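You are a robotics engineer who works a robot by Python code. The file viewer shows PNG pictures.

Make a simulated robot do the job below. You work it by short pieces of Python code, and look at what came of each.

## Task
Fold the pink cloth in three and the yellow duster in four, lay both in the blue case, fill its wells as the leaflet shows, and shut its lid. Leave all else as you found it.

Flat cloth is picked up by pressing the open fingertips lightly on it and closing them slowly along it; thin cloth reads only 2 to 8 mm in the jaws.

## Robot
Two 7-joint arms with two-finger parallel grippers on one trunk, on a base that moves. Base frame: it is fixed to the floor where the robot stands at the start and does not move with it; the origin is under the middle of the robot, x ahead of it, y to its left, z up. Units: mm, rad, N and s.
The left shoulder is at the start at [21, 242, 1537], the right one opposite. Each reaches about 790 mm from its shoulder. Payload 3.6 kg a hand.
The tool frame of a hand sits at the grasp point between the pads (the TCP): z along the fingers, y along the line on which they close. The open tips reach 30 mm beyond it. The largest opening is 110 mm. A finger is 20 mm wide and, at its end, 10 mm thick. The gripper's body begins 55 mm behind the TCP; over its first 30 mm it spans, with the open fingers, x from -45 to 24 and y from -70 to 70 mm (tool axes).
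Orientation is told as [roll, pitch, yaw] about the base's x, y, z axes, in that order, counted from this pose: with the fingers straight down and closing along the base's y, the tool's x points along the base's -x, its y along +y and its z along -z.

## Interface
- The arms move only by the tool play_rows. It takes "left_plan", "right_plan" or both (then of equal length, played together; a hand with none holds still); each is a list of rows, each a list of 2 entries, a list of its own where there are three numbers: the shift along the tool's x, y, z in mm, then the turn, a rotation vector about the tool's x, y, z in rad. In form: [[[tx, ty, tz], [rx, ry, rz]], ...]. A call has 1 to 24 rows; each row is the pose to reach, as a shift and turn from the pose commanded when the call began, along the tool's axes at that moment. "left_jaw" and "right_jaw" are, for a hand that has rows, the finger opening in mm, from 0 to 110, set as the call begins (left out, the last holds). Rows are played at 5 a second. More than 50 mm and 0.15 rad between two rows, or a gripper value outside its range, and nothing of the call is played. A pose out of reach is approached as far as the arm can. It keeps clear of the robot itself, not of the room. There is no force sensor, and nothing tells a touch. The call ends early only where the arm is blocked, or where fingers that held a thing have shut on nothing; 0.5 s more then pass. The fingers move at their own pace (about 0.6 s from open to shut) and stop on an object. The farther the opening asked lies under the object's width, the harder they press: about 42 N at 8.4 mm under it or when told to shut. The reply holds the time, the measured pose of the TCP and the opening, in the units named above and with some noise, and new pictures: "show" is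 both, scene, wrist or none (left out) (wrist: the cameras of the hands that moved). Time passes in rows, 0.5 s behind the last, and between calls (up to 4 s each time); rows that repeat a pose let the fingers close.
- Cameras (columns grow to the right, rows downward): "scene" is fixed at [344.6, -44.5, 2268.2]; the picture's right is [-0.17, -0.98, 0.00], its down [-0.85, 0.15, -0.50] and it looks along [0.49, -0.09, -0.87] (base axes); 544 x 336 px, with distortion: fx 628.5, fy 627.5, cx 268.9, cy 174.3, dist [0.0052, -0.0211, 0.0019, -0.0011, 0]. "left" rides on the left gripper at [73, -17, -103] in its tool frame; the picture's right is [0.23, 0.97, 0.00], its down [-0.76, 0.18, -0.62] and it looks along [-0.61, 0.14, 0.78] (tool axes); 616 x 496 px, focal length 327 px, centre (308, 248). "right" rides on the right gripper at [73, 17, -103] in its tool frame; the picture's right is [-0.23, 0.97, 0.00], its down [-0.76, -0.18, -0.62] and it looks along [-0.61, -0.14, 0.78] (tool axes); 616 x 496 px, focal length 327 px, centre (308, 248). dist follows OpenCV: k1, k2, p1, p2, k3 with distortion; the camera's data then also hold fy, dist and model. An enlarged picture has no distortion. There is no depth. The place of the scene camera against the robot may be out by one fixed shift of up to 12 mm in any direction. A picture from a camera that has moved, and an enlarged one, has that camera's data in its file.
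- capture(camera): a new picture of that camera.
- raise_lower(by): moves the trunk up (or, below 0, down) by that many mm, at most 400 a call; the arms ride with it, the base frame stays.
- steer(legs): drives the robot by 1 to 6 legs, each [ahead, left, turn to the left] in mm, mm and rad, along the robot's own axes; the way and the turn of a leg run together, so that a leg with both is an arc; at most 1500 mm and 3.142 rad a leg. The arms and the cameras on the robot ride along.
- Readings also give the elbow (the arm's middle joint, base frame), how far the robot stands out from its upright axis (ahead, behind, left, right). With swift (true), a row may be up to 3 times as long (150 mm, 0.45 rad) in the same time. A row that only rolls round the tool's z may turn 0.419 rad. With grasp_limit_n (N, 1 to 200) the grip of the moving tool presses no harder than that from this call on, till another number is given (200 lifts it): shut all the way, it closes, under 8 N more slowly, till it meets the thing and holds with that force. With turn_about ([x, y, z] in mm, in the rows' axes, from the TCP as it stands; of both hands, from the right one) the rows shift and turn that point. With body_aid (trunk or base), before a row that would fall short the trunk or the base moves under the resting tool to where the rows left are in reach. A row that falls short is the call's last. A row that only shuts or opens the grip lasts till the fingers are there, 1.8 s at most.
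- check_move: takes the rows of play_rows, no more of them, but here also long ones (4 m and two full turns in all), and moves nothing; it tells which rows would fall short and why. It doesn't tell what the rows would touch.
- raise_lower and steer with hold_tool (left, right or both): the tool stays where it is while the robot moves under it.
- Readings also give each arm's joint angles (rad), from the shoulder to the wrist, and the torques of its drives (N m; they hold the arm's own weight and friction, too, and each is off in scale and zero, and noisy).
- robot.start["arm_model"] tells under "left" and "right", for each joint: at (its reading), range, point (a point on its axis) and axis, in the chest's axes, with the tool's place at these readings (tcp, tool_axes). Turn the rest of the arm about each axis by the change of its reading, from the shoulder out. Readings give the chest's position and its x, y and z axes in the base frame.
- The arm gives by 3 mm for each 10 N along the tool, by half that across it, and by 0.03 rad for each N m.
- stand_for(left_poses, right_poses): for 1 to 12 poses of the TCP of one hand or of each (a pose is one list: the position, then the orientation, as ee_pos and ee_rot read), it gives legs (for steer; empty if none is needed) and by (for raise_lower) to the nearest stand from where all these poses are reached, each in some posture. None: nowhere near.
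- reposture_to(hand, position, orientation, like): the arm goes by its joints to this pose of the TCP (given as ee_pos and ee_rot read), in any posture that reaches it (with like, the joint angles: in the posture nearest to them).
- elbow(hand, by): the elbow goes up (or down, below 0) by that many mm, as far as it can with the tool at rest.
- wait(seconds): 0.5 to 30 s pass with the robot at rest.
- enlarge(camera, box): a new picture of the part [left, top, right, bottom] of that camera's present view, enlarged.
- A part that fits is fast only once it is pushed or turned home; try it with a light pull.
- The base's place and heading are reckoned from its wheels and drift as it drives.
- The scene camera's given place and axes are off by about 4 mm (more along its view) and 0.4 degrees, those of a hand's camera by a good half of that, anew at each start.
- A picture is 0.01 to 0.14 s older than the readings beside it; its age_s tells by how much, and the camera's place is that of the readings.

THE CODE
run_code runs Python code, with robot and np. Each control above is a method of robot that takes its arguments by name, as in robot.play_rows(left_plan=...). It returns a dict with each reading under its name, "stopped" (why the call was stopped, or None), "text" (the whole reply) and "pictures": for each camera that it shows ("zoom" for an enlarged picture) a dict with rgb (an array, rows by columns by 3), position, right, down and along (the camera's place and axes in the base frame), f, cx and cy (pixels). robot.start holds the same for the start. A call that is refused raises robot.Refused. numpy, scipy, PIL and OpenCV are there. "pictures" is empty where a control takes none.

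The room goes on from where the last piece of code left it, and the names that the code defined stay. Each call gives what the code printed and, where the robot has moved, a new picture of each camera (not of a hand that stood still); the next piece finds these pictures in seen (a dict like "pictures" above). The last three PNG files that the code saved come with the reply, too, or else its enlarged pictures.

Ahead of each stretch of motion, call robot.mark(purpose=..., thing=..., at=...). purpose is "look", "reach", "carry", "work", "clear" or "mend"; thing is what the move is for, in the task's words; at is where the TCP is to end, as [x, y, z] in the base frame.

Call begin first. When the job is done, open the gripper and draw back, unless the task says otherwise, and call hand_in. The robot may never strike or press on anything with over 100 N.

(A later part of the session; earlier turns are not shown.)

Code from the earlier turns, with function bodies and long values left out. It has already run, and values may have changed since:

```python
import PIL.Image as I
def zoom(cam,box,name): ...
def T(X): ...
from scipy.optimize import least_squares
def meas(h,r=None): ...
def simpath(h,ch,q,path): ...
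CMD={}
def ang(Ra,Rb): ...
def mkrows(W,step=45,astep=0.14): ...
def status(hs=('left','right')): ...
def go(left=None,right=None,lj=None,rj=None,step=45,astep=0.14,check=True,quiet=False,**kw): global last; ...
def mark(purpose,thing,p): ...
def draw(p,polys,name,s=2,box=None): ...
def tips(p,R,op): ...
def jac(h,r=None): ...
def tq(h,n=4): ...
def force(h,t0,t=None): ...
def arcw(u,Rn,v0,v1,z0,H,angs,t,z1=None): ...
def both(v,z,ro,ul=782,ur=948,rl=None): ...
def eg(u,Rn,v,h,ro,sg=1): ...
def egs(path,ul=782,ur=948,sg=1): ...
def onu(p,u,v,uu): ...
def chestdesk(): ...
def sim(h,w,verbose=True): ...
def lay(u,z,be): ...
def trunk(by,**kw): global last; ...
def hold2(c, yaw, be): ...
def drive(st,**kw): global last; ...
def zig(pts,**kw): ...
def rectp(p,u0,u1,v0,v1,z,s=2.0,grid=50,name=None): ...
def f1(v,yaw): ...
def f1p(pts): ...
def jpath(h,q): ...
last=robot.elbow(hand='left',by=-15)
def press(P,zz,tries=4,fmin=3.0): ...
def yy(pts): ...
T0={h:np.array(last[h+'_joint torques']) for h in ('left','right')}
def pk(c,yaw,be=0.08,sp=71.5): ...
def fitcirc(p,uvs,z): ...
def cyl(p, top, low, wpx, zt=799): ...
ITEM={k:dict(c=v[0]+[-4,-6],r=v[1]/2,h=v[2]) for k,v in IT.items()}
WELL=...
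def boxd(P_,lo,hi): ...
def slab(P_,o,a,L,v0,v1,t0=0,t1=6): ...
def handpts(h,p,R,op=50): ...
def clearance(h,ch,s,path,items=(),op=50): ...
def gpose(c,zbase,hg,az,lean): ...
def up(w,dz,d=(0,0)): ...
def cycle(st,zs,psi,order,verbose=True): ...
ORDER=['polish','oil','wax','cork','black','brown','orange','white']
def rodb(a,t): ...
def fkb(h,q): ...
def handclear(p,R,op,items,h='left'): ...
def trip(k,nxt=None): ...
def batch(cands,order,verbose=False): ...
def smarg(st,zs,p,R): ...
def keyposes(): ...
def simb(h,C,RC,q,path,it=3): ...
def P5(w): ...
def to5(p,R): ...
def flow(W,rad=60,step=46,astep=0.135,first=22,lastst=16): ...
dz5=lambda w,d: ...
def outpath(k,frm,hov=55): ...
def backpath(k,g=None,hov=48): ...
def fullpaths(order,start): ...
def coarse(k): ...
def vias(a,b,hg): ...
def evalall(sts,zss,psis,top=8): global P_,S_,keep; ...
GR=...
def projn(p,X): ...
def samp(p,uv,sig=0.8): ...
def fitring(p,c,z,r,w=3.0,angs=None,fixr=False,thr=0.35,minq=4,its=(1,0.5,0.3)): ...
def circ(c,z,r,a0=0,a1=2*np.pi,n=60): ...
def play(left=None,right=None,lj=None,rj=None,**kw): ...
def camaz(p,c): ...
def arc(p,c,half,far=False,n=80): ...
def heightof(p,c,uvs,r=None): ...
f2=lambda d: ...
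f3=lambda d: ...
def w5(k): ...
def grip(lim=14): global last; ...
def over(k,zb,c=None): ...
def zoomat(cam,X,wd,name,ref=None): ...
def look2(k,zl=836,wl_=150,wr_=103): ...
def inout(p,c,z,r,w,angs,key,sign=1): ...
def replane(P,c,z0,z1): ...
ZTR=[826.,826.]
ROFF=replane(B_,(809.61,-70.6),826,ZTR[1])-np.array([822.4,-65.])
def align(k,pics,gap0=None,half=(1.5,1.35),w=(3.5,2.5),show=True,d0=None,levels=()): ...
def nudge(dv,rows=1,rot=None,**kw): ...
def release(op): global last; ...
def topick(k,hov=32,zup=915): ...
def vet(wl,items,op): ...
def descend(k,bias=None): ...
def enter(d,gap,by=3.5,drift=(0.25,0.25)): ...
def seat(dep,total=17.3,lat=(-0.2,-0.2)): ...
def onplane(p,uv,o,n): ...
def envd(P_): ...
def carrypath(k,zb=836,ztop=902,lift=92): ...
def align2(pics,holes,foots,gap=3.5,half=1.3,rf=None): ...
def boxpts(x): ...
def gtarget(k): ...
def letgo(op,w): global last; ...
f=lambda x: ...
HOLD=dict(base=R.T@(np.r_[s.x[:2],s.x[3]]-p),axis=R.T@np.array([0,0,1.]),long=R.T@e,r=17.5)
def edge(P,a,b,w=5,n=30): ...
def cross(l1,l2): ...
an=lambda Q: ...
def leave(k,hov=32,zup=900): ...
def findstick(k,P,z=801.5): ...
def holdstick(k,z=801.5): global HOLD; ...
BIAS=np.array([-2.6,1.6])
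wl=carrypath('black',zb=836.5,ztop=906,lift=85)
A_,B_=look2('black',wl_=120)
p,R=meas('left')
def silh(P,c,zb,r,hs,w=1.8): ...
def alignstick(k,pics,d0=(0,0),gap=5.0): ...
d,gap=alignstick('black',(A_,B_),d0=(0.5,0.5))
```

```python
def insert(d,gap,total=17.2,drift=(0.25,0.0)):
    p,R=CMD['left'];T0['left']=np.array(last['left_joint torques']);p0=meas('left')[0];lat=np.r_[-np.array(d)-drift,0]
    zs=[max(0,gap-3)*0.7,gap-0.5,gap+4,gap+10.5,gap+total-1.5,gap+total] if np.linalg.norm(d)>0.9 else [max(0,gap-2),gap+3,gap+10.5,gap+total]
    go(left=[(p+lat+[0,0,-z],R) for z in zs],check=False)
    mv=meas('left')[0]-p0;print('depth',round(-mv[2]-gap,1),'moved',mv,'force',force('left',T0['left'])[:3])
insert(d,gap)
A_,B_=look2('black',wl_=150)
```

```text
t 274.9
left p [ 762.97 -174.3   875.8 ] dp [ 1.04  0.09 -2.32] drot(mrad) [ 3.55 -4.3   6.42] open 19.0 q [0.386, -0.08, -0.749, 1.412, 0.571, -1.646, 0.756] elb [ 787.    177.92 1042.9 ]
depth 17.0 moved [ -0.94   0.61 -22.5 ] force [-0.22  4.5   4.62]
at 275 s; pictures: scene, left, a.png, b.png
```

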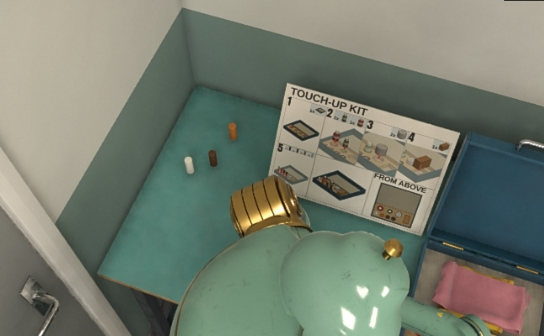

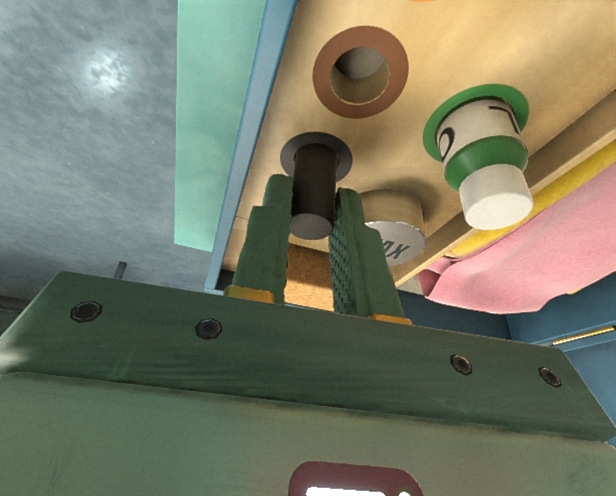

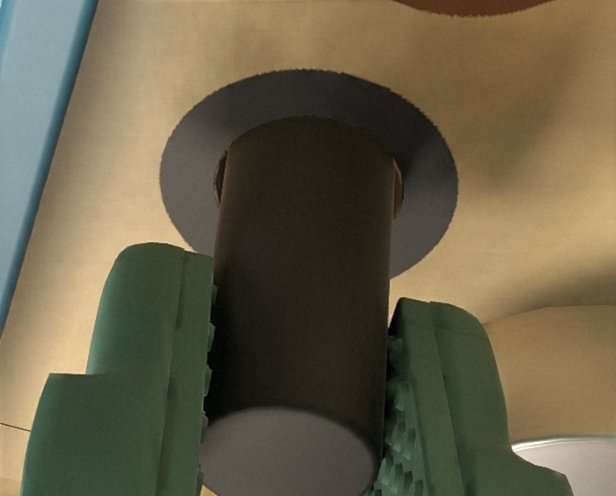

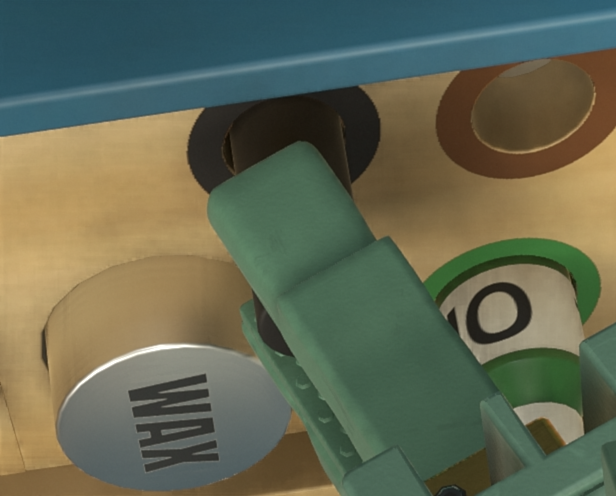

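```python
def leave(k,frm=None,hov=32):
    g=gtarget(k);cur=to5(*CMD['left']) if frm is None else frm;v=vias(g,cur,42)
    via=[v[1],v[0]]
    if k in ('brown','white'): via=[np.r_[1005,200,v[1][2:]],np.r_[1035,420,v[0][2:]]]
    return flow([cur,np.r_[cur[:2],918,cur[3:]]]+via+[np.r_[g[:2],915,g[3:]],dz5(g,hov)],rad=[26,120,70,24],first=12,lastst=10)
def carrypath(k,zb=836.5,ztop=906,lift=85,frm=None):
    g=to5(*CMD['left']) if frm is None else frm;e=over(k,zb,np.array(WELL[k])+BIAS);v=vias(g,e,GR[k][0])
    if k in ('brown','white'): v=[np.r_[1035,420,v[0][2:]],np.r_[1005,200,v[1][2:]]]
    return flow([g,dz5(g,lift),v[0],v[1],dz5(e,ztop-zb),e],rad=[28,70,120,26],first=14,lastst=8)
for azs in ((0.85,0.55,0.9),(0.5,0.4,0.8),(0.3,0.3,0.6)):
    q=np.array(last['left_joint angles']);frm=to5(*CMD['left']);left=['brown','orange','white'];print(azs)
    for k,az in zip(('brown','orange','white'),azs):
        GR[k]=(46.5,az,0.35,-1.45,31);left.remove(k);g=gtarget(k);e=over(k,811)
        path=leave(k,frm)+[P5(g)]+carrypath(k,frm=g)+[P5(e)];s=simpath('left',chestdesk(),q,path);q=s['Q'][-1];frm=e
        print('  ',k,len(path),s['err'].max().round(),s['mg'].min(0),clearance('left',chestdesk(),s,path,left,31),s['E'].max(0).round(),s['E'].min(0).round())
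```

```text
(0.85, 0.55, 0.9)
   brown 51 0.0 [0.46 0.3  1.44 0.15 1.78 0.65 1.46] {'white': 21} [ 806.  524. 1108.] [ 709.  174. 1016.]
   orange 48 0.0 [0.25 0.42 1.58 0.17 1.67 0.64 1.7 ] {} [ 849.  563. 1161.] [ 747.  214. 1020.]
   white 51 0.0 [0.02 0.57 1.54 0.11 1.7  0.65 1.15] {} [ 882.  589. 1208.] [ 717.  253. 1026.]
(0.5, 0.4, 0.8)
   brown 49 0.0 [0.25 0.3  1.49 0.15 1.7  0.66 1.76] {'white': 20} [ 812.  559. 1152.] [ 708.  174. 1017.]
   orange 48 0.0 [0.13 0.44 1.61 0.17 1.61 0.66 1.73] {} [ 877.  581. 1190.] [ 756.  213. 1023.]
   white 50 8.0 [0.02 0.6  1.54 0.11 1.7  0.65 1.17] {} [ 886.  592. 1211.] [ 713.  251. 1028.]
(0.3, 0.3, 0.6)
   brown 48 0.0 [0.16 0.3  1.51 0.16 1.64 0.66 1.89] {'white': 18} [ 826.  573. 1174.] [ 709.  174. 1017.]
   orange 48 0.0 [0.05 0.45 1.62 0.17 1.56 0.67 1.72] {} [ 894.  590. 1210.] [ 763.  213. 1024.]
   white 49 15.0 [0.02 0.62 1.52 0.11 1.67 0.64 1.28] {} [ 912.  592. 1224.] [ 701.  249. 1024.]
at 275 s; pictures: none, as the robot has not moved
```

```python
for azs,azp,vf in (((0.9,0.65,1.1),-1.2,[0.15,0.55]),((0.9,0.65,1.1),-1.45,[0.08,0.4]),((0.9,0.65,1.1),-1.2,[0.08,0.4]),((1.1,0.7,1.25),-1.1,[0.1,0.45])):
    q=np.array(last['left_joint angles']);frm=to5(*CMD['left']);left=['brown','orange','white'];print(azs,azp,vf);VF=vf
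    for k,az in zip(('brown','orange','white'),azs):
        GR[k]=(46.5,az,0.35,azp,31);left.remove(k);g=gtarget(k);e=over(k,811)
        path=leave(k,frm)+[P5(g)]+carrypath(k,frm=g)+[P5(e)];s=simpath('left',chestdesk(),q,path);q=s['Q'][-1];frm=e
        print('  ',k,len(path),s['err'].max().round(),s['mg'].min(0),clearance('left',chestdesk(),s,path,left,31),s['E'].max(0).round(),s['E'].min(0).round())
```

```text
(0.9, 0.65, 1.1) -1.2 [0.15, 0.55]
   brown 50 0.0 [0.49 0.3  1.43 0.16 1.79 0.61 1.39] {'white': 22} [ 793.  518. 1101.] [ 709.  174. 1016.]
   orange 48 0.0 [0.31 0.38 1.58 0.17 1.7  0.57 1.56] {} [ 845.  554. 1149.] [ 747.  209. 1018.]
   white 51 0.0 [0.18 0.52 1.48 0.12 1.7  0.54 0.97] {} [ 847.  570. 1169.] [ 719.  248. 1021.]
(0.9, 0.65, 1.1) -1.45 [0.08, 0.4]
   brown 51 0.0 [0.59 0.3  1.38 0.17 1.83 0.63 1.36] {'white': 22} [ 802.  494. 1081.] [ 705.  174. 1015.]
   orange 49 0.0 [0.46 0.41 1.53 0.17 1.75 0.62 1.51] {} [ 840.  528. 1123.] [ 735.  214. 1018.]
   white 56 0.0 [0.42 0.54 1.35 0.13 1.77 0.61 1.02] {} [ 836.  527. 1113.] [ 712.  255. 1020.]
(0.9, 0.65, 1.1) -1.2 [0.08, 0.4]
   brown 50 0.0 [0.59 0.3  1.37 0.18 1.83 0.6  1.33] {'white': 22} [ 790.  494. 1081.] [ 705.  174. 1015.]
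   orange 48 0.0 [0.46 0.37 1.53 0.18 1.75 0.57 1.43] {} [ 840.  528. 1123.] [ 736.  209. 1016.]
   white 53 0.0 [0.4  0.49 1.36 0.15 1.76 0.53 0.97] {} [ 831.  529. 1115.] [ 713.  249. 1017.]
(1.1, 0.7, 1.25) -1.1 [0.1, 0.45]
   brown 51 0.0 [0.7  0.27 1.34 0.18 1.88 0.58 1.23] {'white': 25} [ 785.  473. 1066.] [ 706.  174. 1015.]
   orange 48 0.0 [0.46 0.34 1.53 0.18 1.76 0.55 1.43] {'leaf': 29} [ 842.  526. 1122.] [ 737.  207. 1016.]
   white 53 0.0 [0.49 0.46 1.33 0.15 1.78 0.5  0.91] {} [ 823.  514. 1099.] [ 722.  247. 1016.]
at 275 s; pictures: none, as the robot has not moved
```

```python
VF=[0.08,0.42]
for k,az in zip(('brown','orange','white'),(0.85,0.55,0.95)): GR[k]=(46.5,az,0.35,-1.3,31)
ITEM['brown'].update(c=np.array([1082.5,577.]));ITEM['white'].update(c=np.array([1040.5,628.]))
def nextpick(prev,k,left):
    wl=leave(k);vet(wl+[P5(gtarget(k))],left,31)
    mark('clear',prev+' stick',CMD['left'][0]+[0,0,55])
    release(31)
    mark('reach',k+' stick',P5(gtarget(k))[0])
    play(left=wl)
    return zoomat('left',np.r_[ITEM[k]['c'],832],190,'a.png')
ZK=nextpick('black','brown',['orange','white'])
```

```text
left err 0.0 mg [0.57, 0.3, 1.4, 0.18, 1.87, 0.77, 1.42] Emin [ 704.27  174.26 1015.22] Emax [ 784.99  499.34 1085.12] Wmax [1034.78  522.14 1117.5 ]
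25 {'white': 22}
open 31.0 None
t 280.9
left p [1077.27  571.59  899.4 ] dp [-0.57  0.5   1.35] drot(mrad) [ 3.27 -5.37  0.03] open 31.0 q [-0.569, 0.267, 1.134, 1.721, 0.913, -1.67, 1.339] elb [ 744.8  495.2 1081.2]
at 281 s; pictures: scene, left, a.png
```

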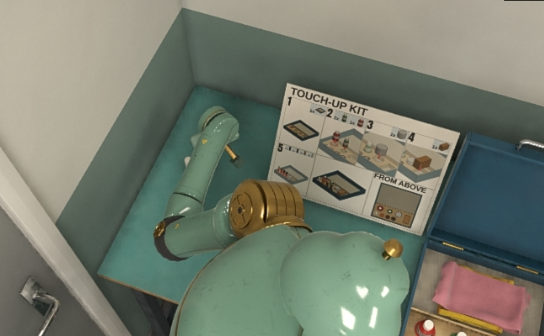

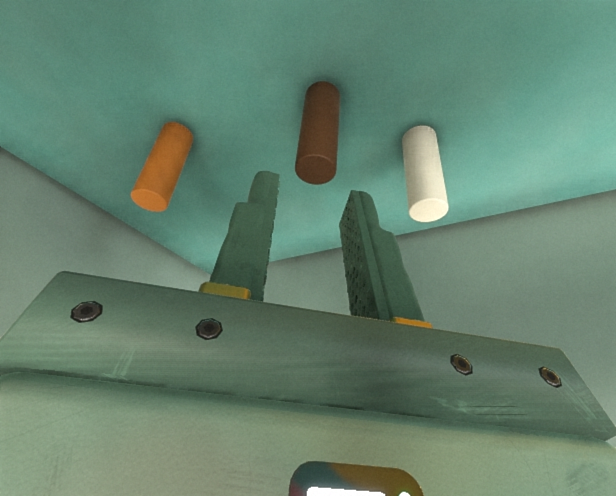

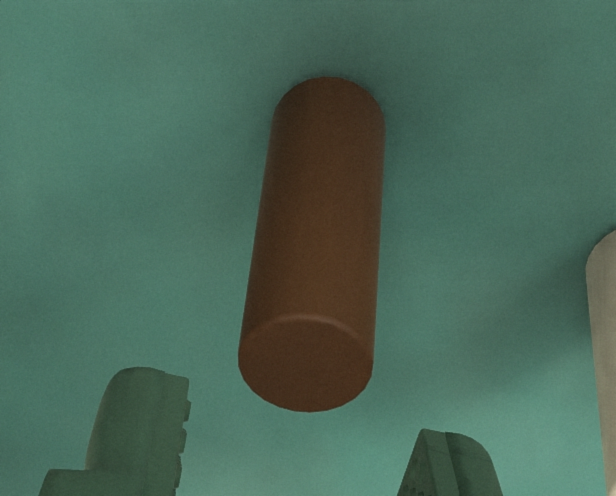

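```python
findstick('brown',ZK,802)
Zw=zoomat('left',np.r_[ITEM['white']['c'],832],150,'b.png');findstick('white',Zw,802)
descend('brown')
Z_=zoomat('left',np.r_[ITEM['brown']['c'],835],220,'a.png')
```

```text
brown foot (array([1081.08,  577.23]), np.float64(9.937252490952355), 80, 0.0040607993015671084) top (array([1081.03,  576.95]), np.float64(9.741535804462446), 80, 0.04982727576337176)
white foot (array([1039.99,  628.08]), np.float64(9.996936772703036), 80, 0.0031859131877478575) top (array([1040.12,  627.75]), np.float64(9.694751724928285), 80, 0.05000157420076867)
t 281.8
left p [1075.42  571.78  864.9 ] dp [-1.28  0.71  0.35] drot(mrad) [ 3.27 -5.37 -1.97] open 31.0 q [-0.546, 0.258, 1.087, 1.625, 0.829, -1.538, 1.281] elb [ 745.34  488.56 1075.9 ]
at [1080.06  576.98  846.15    0.85    0.36] want [1080.95  576.47  847.26    0.85    0.35]
at 282 s; pictures: scene, left, b.png, a.png
```

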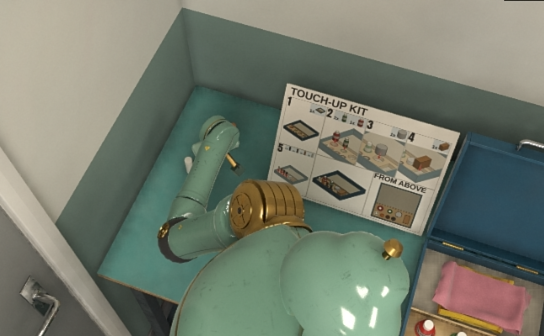

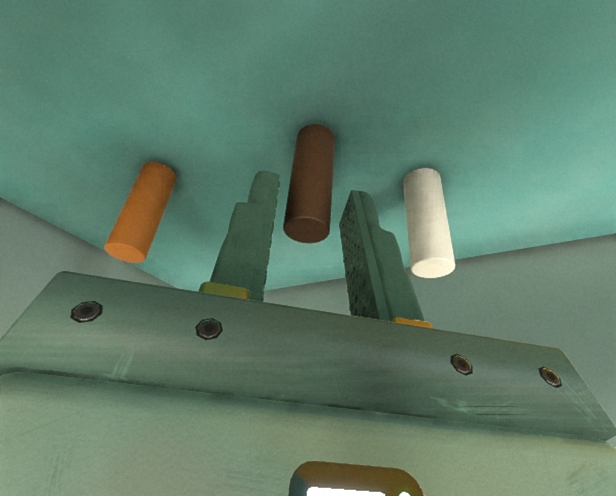

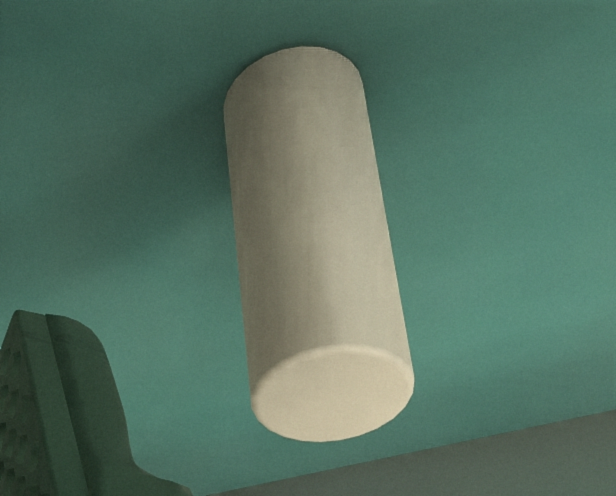

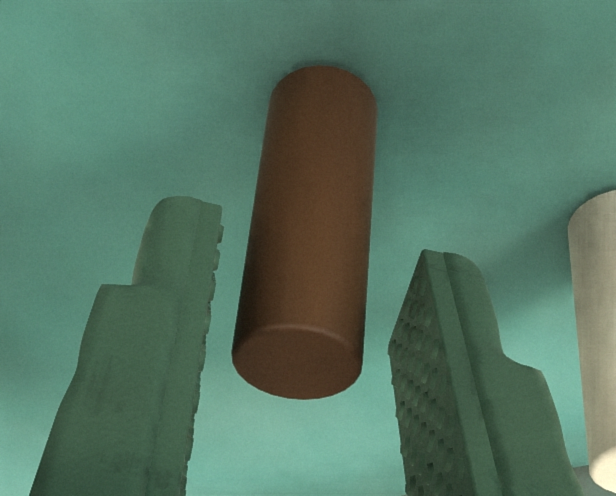

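```python
holdstick('brown',802)
BIAS=np.array([-3.1,1.5])
wl=carrypath('brown');vet(wl,['orange','white'],21)
mark('carry','brown stick',P5(over('brown',808))[0])
play(left=wl)
A_,B_=look2('brown',wl_=120);d,gap=alignstick('brown',(A_,B_))
```

```text
t 283.0 None open 19.0
left p [1075.81  571.31  865.6 ] dp [-0.89  0.24  1.05] drot(mrad) [ 3.28 -5.36  3.03] open 19.0 q [-0.543, 0.258, 1.089, 1.627, 0.827, -1.545, 1.29] elb [ 746.67  488.07 1075.  ]
(array([1080.82,  577.59]), np.float64(9.901880098307796), 80, 0.04849636846037875)
{'base': array([14.65,  0.48, 62.41]), 'axis': array([-0.35, -0.  , -0.94]), 'r': 10.0}
left err 0.0 mg [0.56, 0.31, 1.38, 0.16, 1.82, 0.62, 1.38] Emin [ 707.18  204.67 1014.11] Emax [ 784.75  500.29 1084.79] Wmax [1033.67  522.1  1144.78]
24 {}
t 288.3
left p [ 762.98 -129.65  897.4 ] dp [ 0.88 -0.58 -2.75] drot(mrad) [ 0.79 -6.6   2.12] open 18.9 q [0.267, -0.017, -0.75, 1.669, 0.572, -1.838, 0.984] elb [ 782.35  215.88 1028.1 ]
 cam 0 ring [ 767.61 -137.48] 17.77 90 tilt,r (np.float64(-0.003), np.float64(9.87)) gap 5.1
 cam 1 ring [ 764.59 -139.43] 17.7 80 tilt,r (np.float64(-0.009), np.float64(10.1)) gap 5.0
foot - well [ 0.73 -1.69] gap 5.1
at 288 s; pictures: scene, left, a.png, b.png
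```

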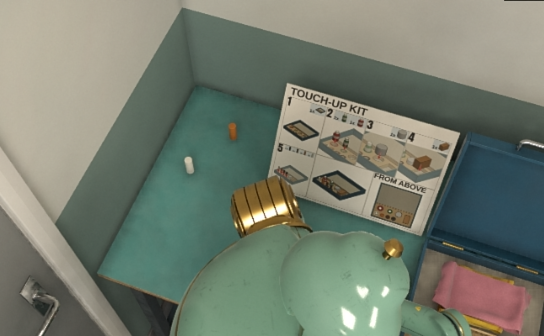

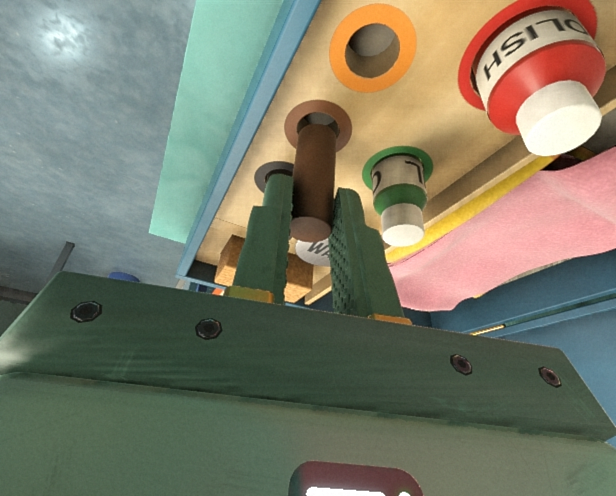

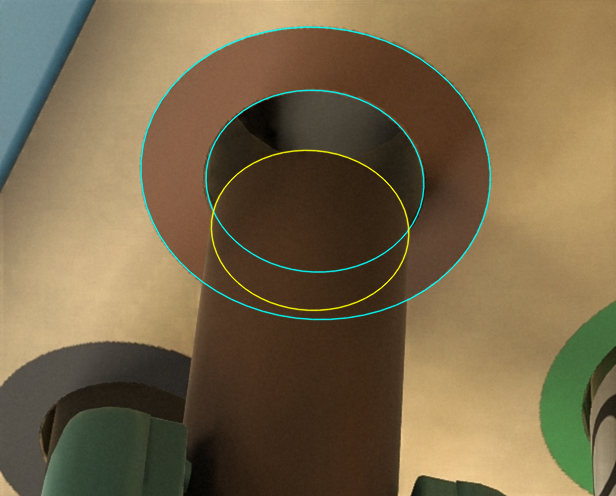

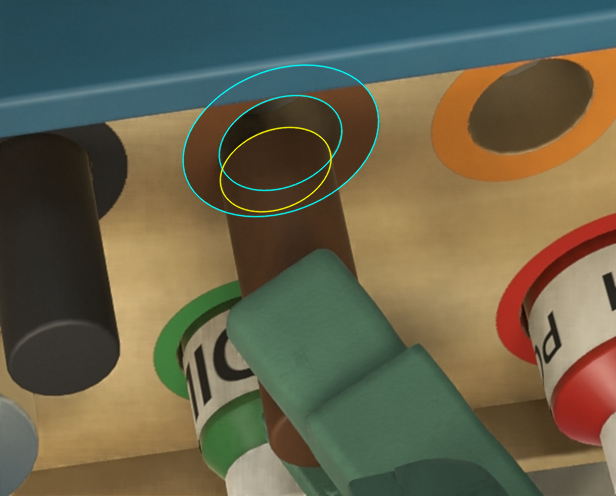

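```python
insert(d,gap,drift=(0.2,0.2))
A_,B_=look2('brown',wl_=170)
```

```text
t 289.7
left p [ 762.03 -128.24  875.8 ] dp [ 0.86 -0.66 -2.05] drot(mrad) [ 0.79 -6.6   2.12] open 18.9 q [0.267, 0.0, -0.775, 1.611, 0.536, -1.742, 0.967] elb [ 786.22  218.97 1028.  ]
depth 16.5 moved [ -0.95   1.42 -21.6 ] force [-0.75  0.97  2.03]
at 290 s; pictures: scene, left, a.png, b.png
```

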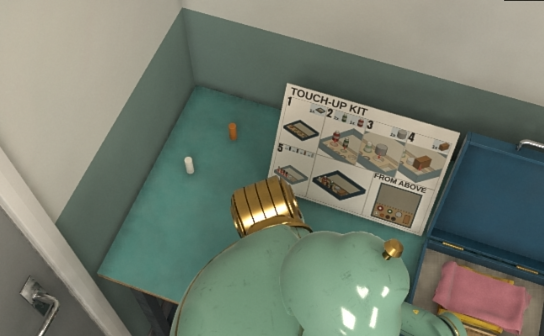

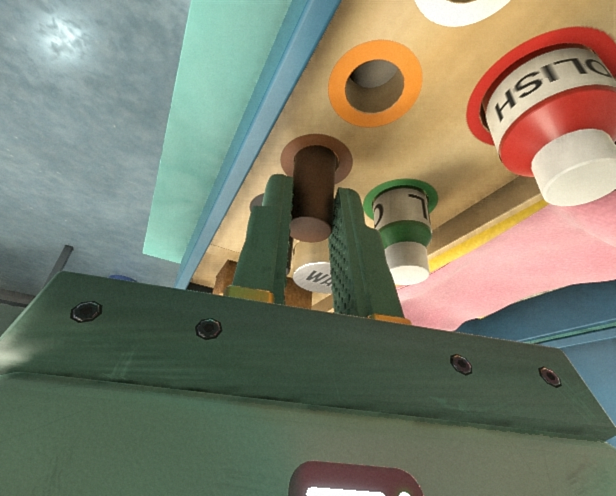

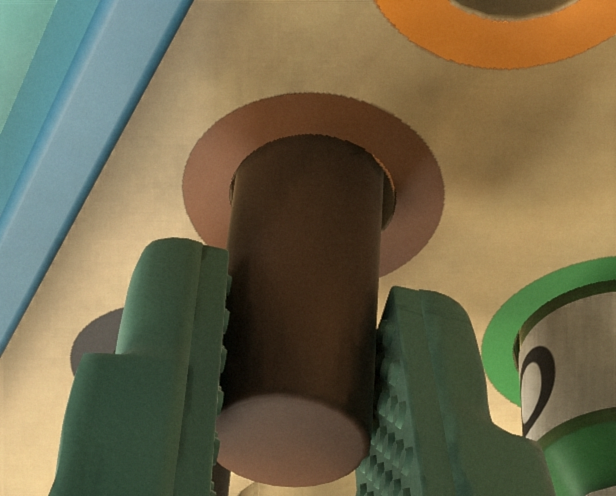

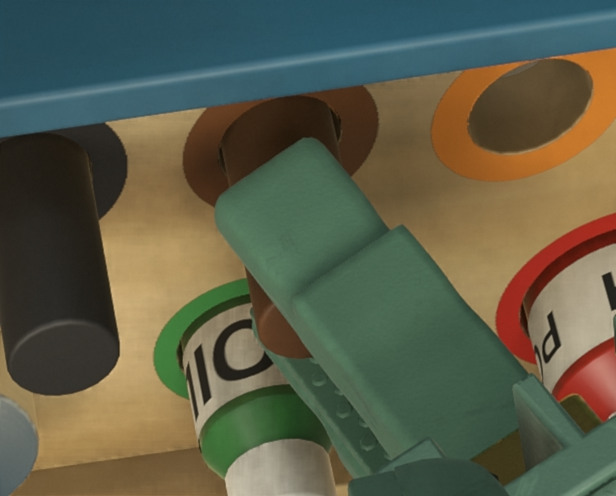

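```python
def nextpick(prev,k,left):
    wl=leave(k);vet(wl+[P5(gtarget(k))],left,30)
    mark('clear',prev+' stick',CMD['left'][0]+[0,0,55])
    release(30)
    mark('reach',k+' stick',P5(gtarget(k))[0])
    play(left=wl)
    return zoomat('left',np.r_[ITEM[k]['c'],832],190,'a.png')
ZK=nextpick('brown','orange',['white'])
```

```text
left err 0.0 mg [0.46, 0.36, 1.54, 0.2, 1.78, 0.75, 1.62] Emin [ 729.03  215.25 1015.06] Emax [ 835.98  525.73 1118.34] Wmax [1118.74  520.05 1117.67]
24 {}
open 29.9 None
t 295.4
left p [1173.02  555.43  898.6 ] dp [-1.28  1.3   0.55] drot(mrad) [ 4.74 -4.13  0.41] open 29.9 q [-0.56, 0.576, 0.974, 1.419, 1.016, -1.452, 1.077] elb [ 829.77  518.17 1114.1 ]
at 295 s; pictures: scene, left, a.png
```

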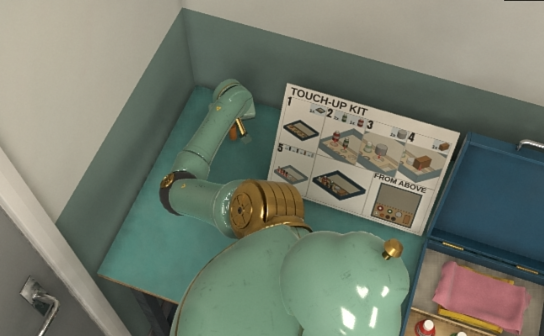

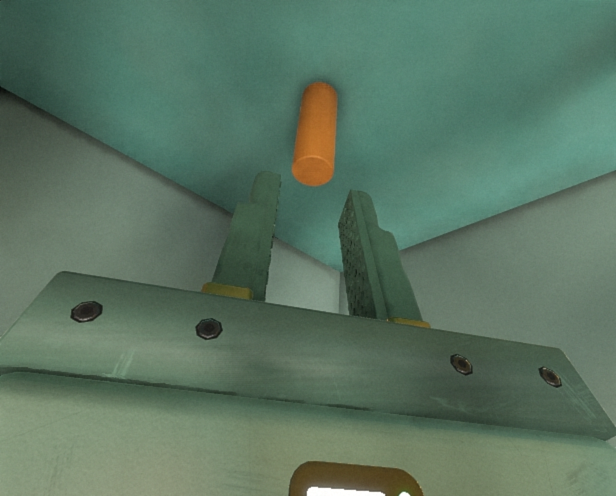

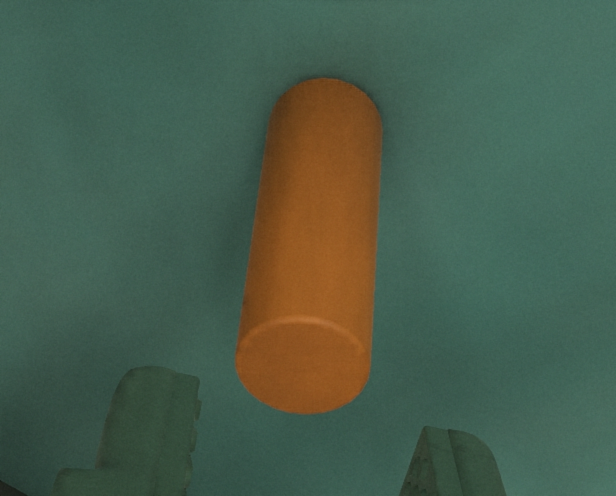

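```python
findstick('orange',ZK,801.5)
descend('orange',bias=np.array([-1.0,1.0,0.6]))
Z_=zoomat('left',np.r_[ITEM['orange']['c'],835],220,'a.png')
```

```text
orange foot (array([1180.09,  559.15]), np.float64(9.954991383365629), 80, 0.002648204023117273) top (array([1180.04,  559.1 ]), np.float64(9.742595728835827), 80, 0.040618064858463754)
t 296.3
left p [1174.52  554.46  866.1 ] dp [-0.37  0.57  0.65] drot(mrad) [ 3.14 -5.12 -0.28] open 29.9 q [-0.51, 0.572, 0.915, 1.314, 0.951, -1.339, 1.019] elb [ 835.1  507.5 1106. ]
at [1180.47  558.1   847.35    0.55    0.36] want [1179.74  558.47  847.26    0.55    0.35]
at 296 s; pictures: scene, left, a.png
```

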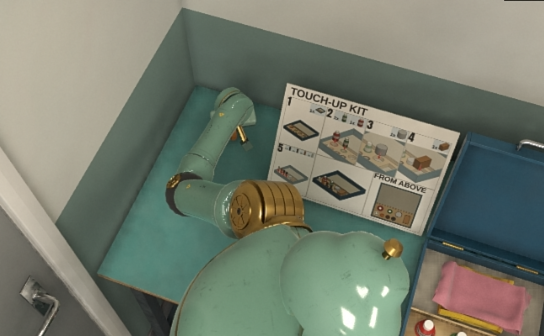

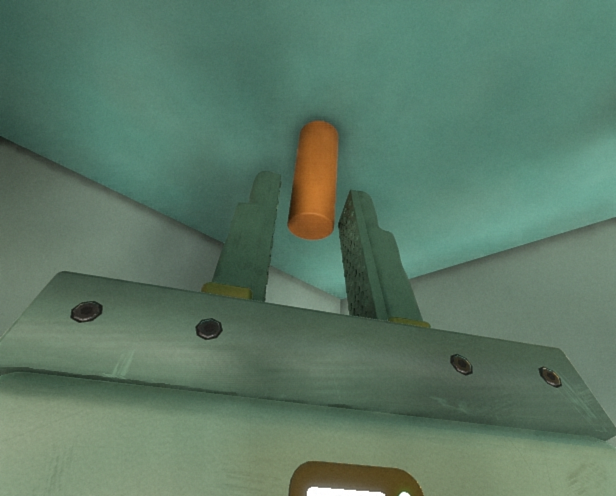

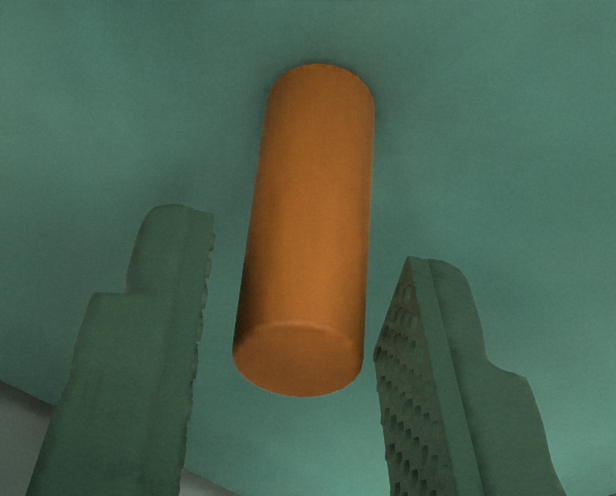

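```python
holdstick('orange',801.5)
BIAS=np.array([-3.5,2.4])
wl=carrypath('orange');vet(wl,['white'],21)
mark('carry','orange stick',P5(over('orange',808))[0])
play(left=wl)
A_,B_=look2('orange',wl_=120);d,gap=alignstick('orange',(A_,B_))
```

```text
t 297.5 None open 19.0
left p [1174.1   554.79  866.9 ] dp [-0.8   0.9   1.45] drot(mrad) [ 4.74 -4.13  0.41] open 19.0 q [-0.51, 0.572, 0.916, 1.314, 0.951, -1.342, 1.021] elb [ 835.41  508.95 1107.1 ]
(array([1180.15,  559.1 ]), np.float64(9.968205657645113), 80, 0.04995805555722299)
{'base': array([15.84,  0.39, 63.88]), 'axis': array([-0.35,  0.  , -0.94]), 'r': 10.0}
left err 0.0 mg [0.44, 0.41, 1.51, 0.17, 1.73, 0.59, 1.58] Emin [ 731.71  244.84 1014.56] Emax [ 834.02  531.79 1124.07] Wmax [1119.28  519.9  1146.06]
23 {}
t 302.5
left p [763.22 -83.25 898.7 ] dp [ 0.78  0.09 -3.24] drot(mrad) [ 4.64 -5.54 -0.89] open 19.0 q [0.182, 0.098, -0.784, 1.85, 0.616, -1.897, 1.051] elb [ 795.55  258.19 1020.  ]
 cam 0 ring [768.07 -92.61] 17.58 90 tilt,r (np.float64(-0.005), np.float64(10.11)) gap 4.6
 cam 1 ring [764.48 -94.15] 17.7 73 tilt,r (np.float64(-0.013), np.float64(9.98)) gap 4.9
foot - well [0.08 1.21] gap 4.6
at 303 s; pictures: scene, left, a.png, b.png
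```

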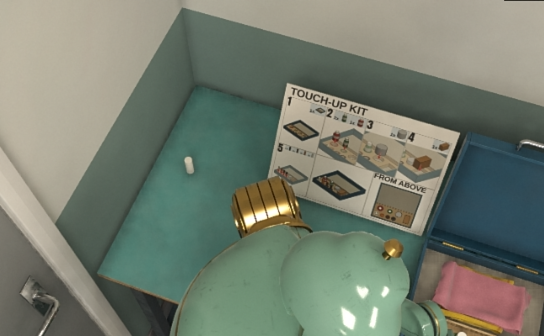

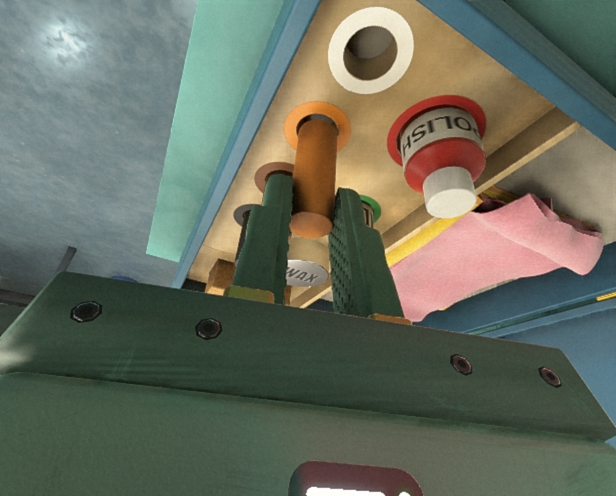

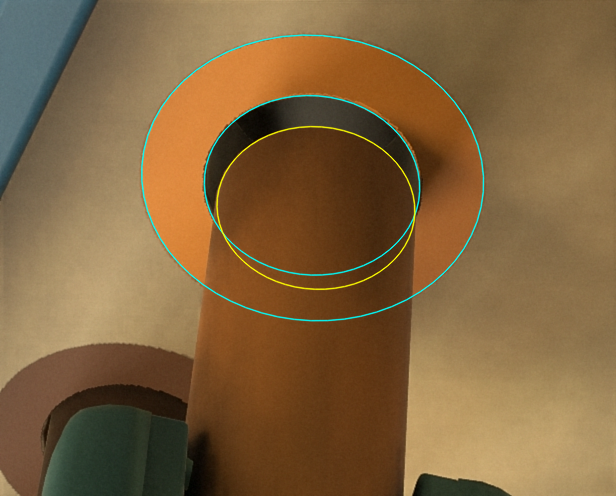

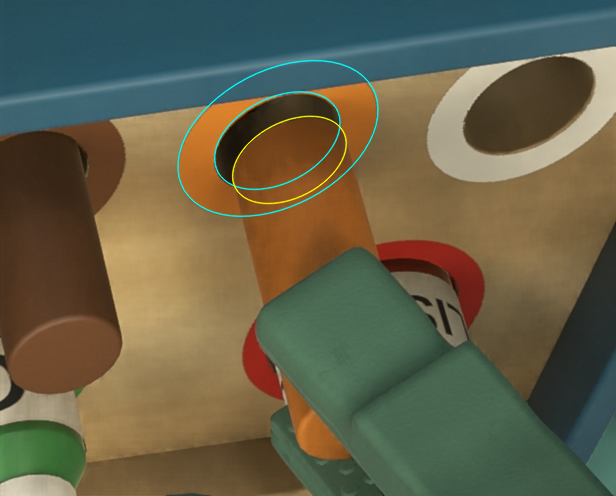

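```python
insert(d,gap,total=17.5,drift=(0.15,0.0))
A_,B_=look2('orange',wl_=170)
```

```text
t 304.1
left p [763.19 -84.77 877.5 ] dp [ 0.97 -0.22 -2.34] drot(mrad) [ 2.71 -6.07 -0.89] open 19.0 q [0.188, 0.113, -0.808, 1.784, 0.576, -1.794, 1.03] elb [ 799.49  259.57 1020.  ]
depth 16.6 moved [ -0.03  -1.53 -21.2 ] force [0.1  2.77 3.07]
at 304 s; pictures: scene, left, a.png, b.png
```

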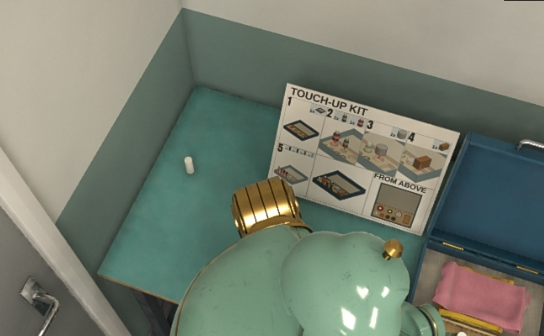

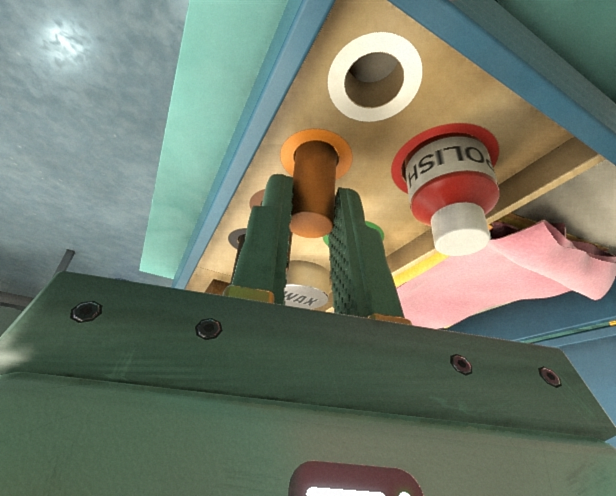

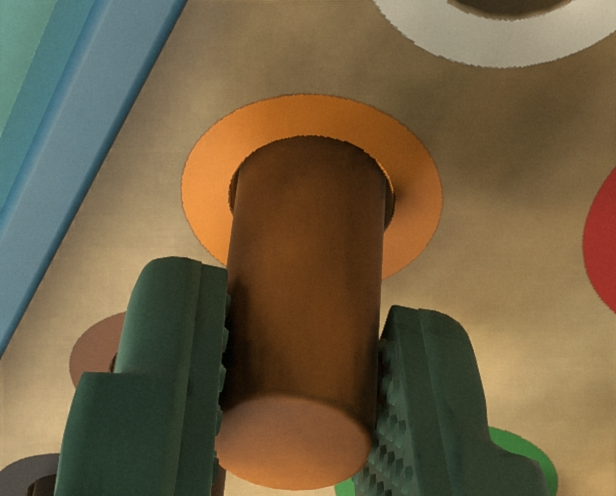

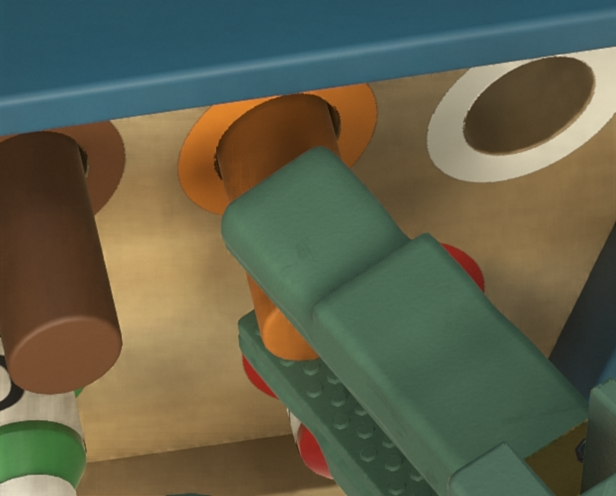

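```python
ZK=nextpick('orange','white',[])
```

```text
left err 0.0 mg [0.39, 0.47, 1.36, 0.18, 1.8, 0.73, 1.2] Emin [ 703.87  254.18 1014.98] Emax [ 795.7   529.19 1115.52] Wmax [ 998.    568.73 1117.75]
25 {}
open 30.0 None
t 310.2
left p [1035.15  622.23  898.7 ] dp [-0.8   0.5   0.65] drot(mrad) [ 0.81 -0.58  4.72] open 30.0 q [-0.737, 0.236, 1.162, 1.698, 0.979, -1.555, 1.37] elb [ 712.89  523.9  1109.9 ]
at 310 s; pictures: scene, left, a.png
```

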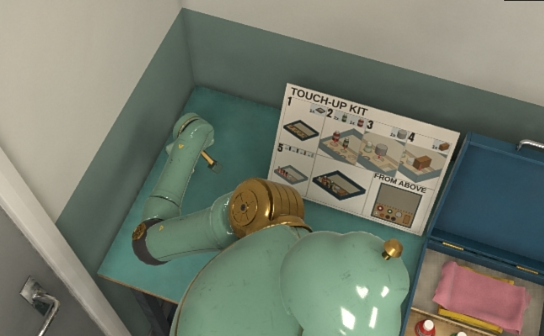

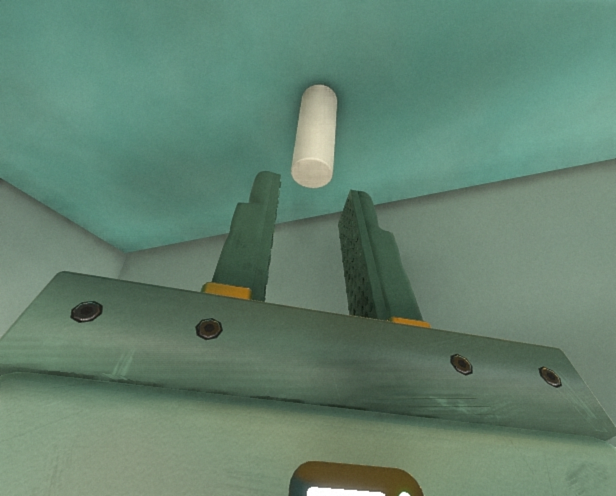

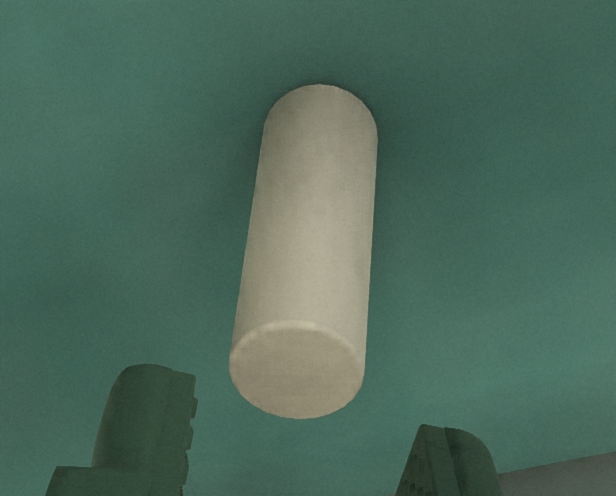

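```python
findstick('white',ZK,802)
descend('white',bias=np.array([-0.8,0.5,0.3]))
Z_=zoomat('left',np.r_[ITEM['white']['c'],835],220,'a.png')
```

```text
white foot (array([1040.31,  628.96]), np.float64(10.011855898581912), 80, 0.007418616329918137) top (array([1040.35,  628.79]), np.float64(9.808121536348956), 80, 0.04987089783829646)
t 311.2
left p [1036.23  622.75  866.1 ] dp [-0.83  0.64  0.35] drot(mrad) [ 0.81 -0.58  2.72] open 30.0 q [-0.695, 0.239, 1.119, 1.595, 0.904, -1.445, 1.314] elb [ 718.92  515.61 1101.  ]
at [1040.22  628.36  847.32    0.95    0.35] want [1040.25  628.19  847.26    0.95    0.35]
at 311 s; pictures: scene, left, a.png
```

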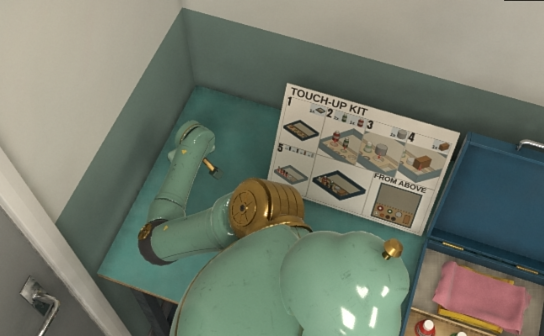

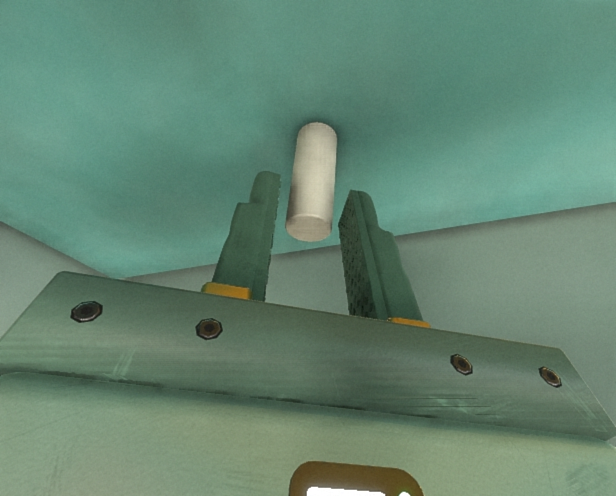

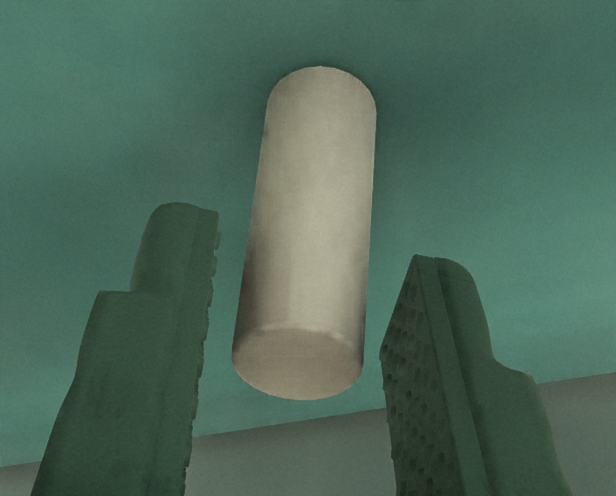

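```python
holdstick('white',802)
BIAS=np.array([-3.4,1.8])
wl=carrypath('white');vet(wl,[],21)
mark('carry','white stick',P5(over('white',808))[0])
play(left=wl)
A_,B_=look2('white',wl_=120);d,gap=alignstick('white',(A_,B_))
```

```text
t 312.4 None open 18.8
left p [1036.66  622.42  866.3 ] dp [-0.4   0.31  0.55] drot(mrad) [ 2.17 -7.3   2.99] open 18.8 q [-0.693, 0.236, 1.117, 1.599, 0.897, -1.438, 1.312] elb [ 718.92  515.61 1101.  ]
(array([1040.39,  628.65]), np.float64(10.046972541663237), 80, 0.04605421090320494)
{'base': array([15.62,  0.87, 62.79]), 'axis': array([-0.35, -0.  , -0.94]), 'r': 10.0}
left err 0.0 mg [0.37, 0.52, 1.35, 0.13, 1.75, 0.57, 1.16] Emin [ 705.44  287.05 1015.67] Emax [ 811.29  534.76 1122.04] Wmax [ 999.15  569.09 1145.56]
26 {}
t 318.3
left p [762.89 -39.61 898.1 ] dp [ 0.56 -0.99 -2.74] drot(mrad) [ 4.69 -9.43  3.48] open 18.8 q [0.101, 0.208, -0.813, 1.991, 0.623, -1.909, 1.108] elb [ 807.8   298.76 1020.  ]
 cam 0 ring [768.69 -47.66] 17.67 90 tilt,r (np.float64(-0.014), np.float64(10.1)) gap 5.6
 cam 1 ring [764.91 -48.9 ] 17.7 74 tilt,r (np.float64(-0.011), np.float64(10.07)) gap 5.7
foot - well [-0.53 -0.2 ] gap 5.6
at 318 s; pictures: scene, left, a.png, b.png
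```

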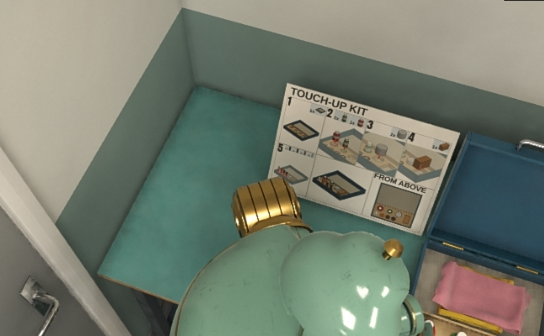

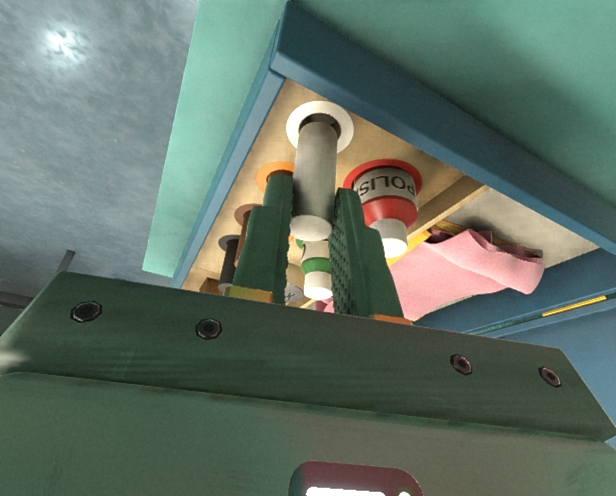

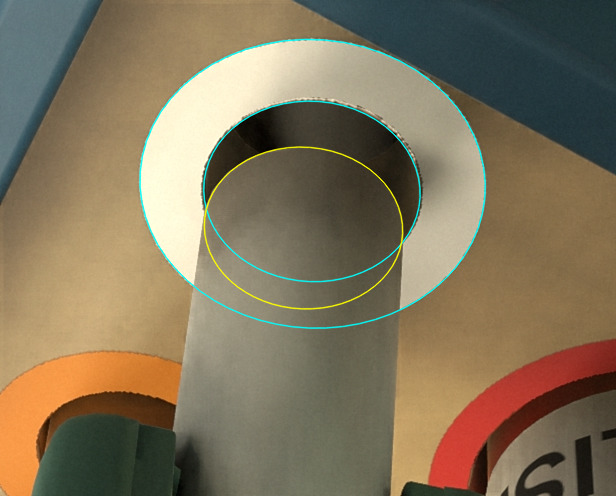

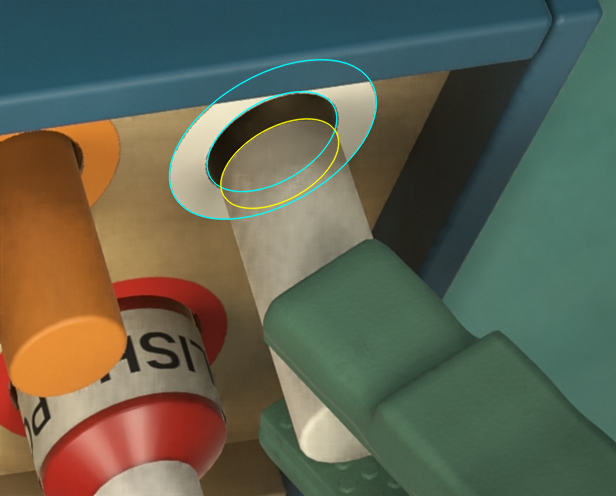

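```python
insert(d,gap,total=17.5,drift=(0.15,0.1))
A_,B_=look2('white',wl_=170)
ZS=zoom('scene',[400,105,544,275],'c.png')
```

```text
t 319.5
left p [763.1  -38.79 875.6 ] dp [ 0.39 -0.27 -2.14] drot(mrad) [ 1.55 -9.32  3.15] open 18.8 q [0.103, 0.23, -0.841, 1.929, 0.572, -1.798, 1.084] elb [ 812.33  302.7  1021.2 ]
depth 16.9 moved [  0.21   0.82 -22.5 ] force [ 0.18 -1.07  1.95]
at 320 s; pictures: scene, left, a.png, b.png, c.png
```

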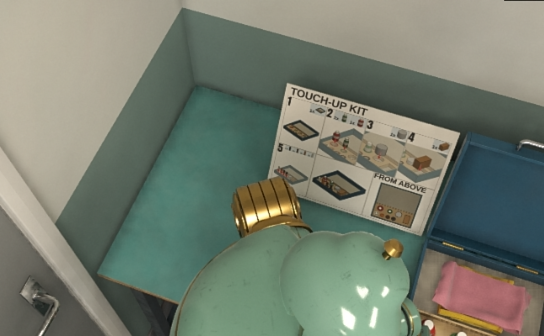

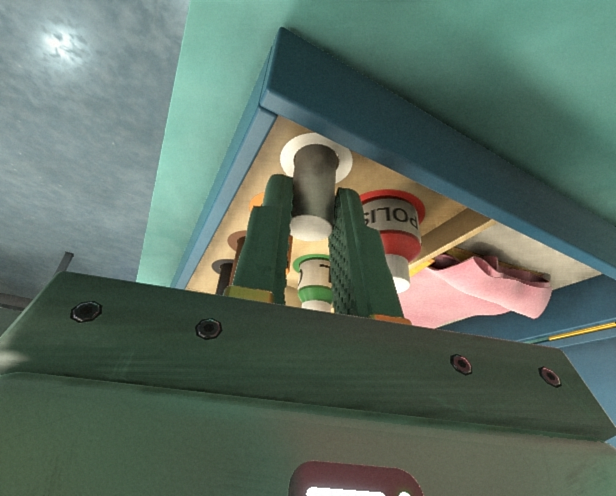

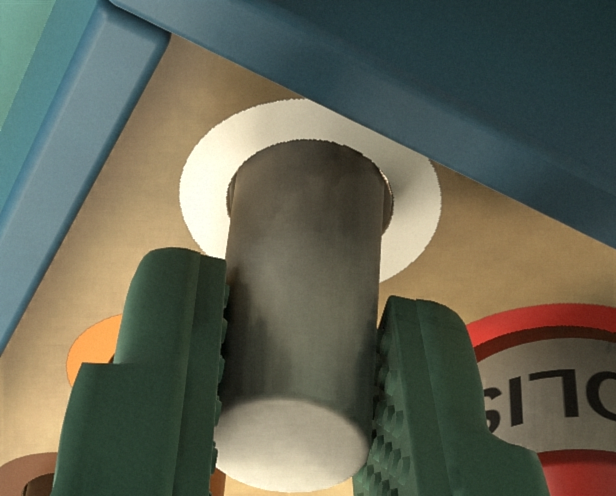

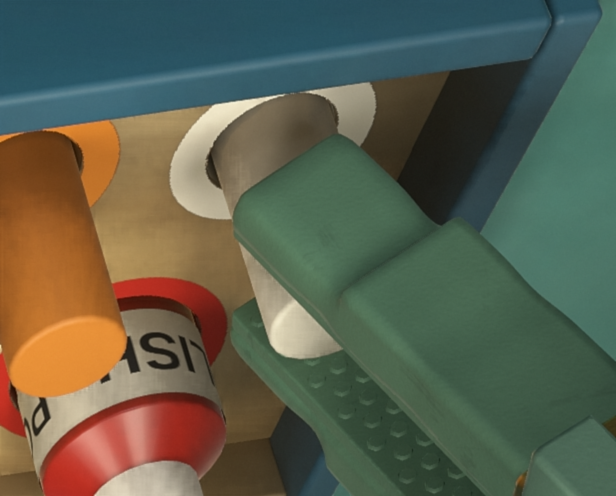

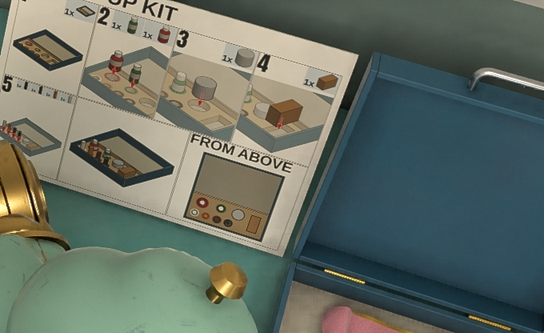

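```python
L60=seen['left']
ZS1=zoom('scene',[453,118,544,174],'a.png')
ZS2=zoom('scene',[415,225,506,281],'b.png')
ZR60=zoom('right',[220,190,450,320],'c.png')
```

```text
at 320 s; pictures: a.png, b.png, c.png
```

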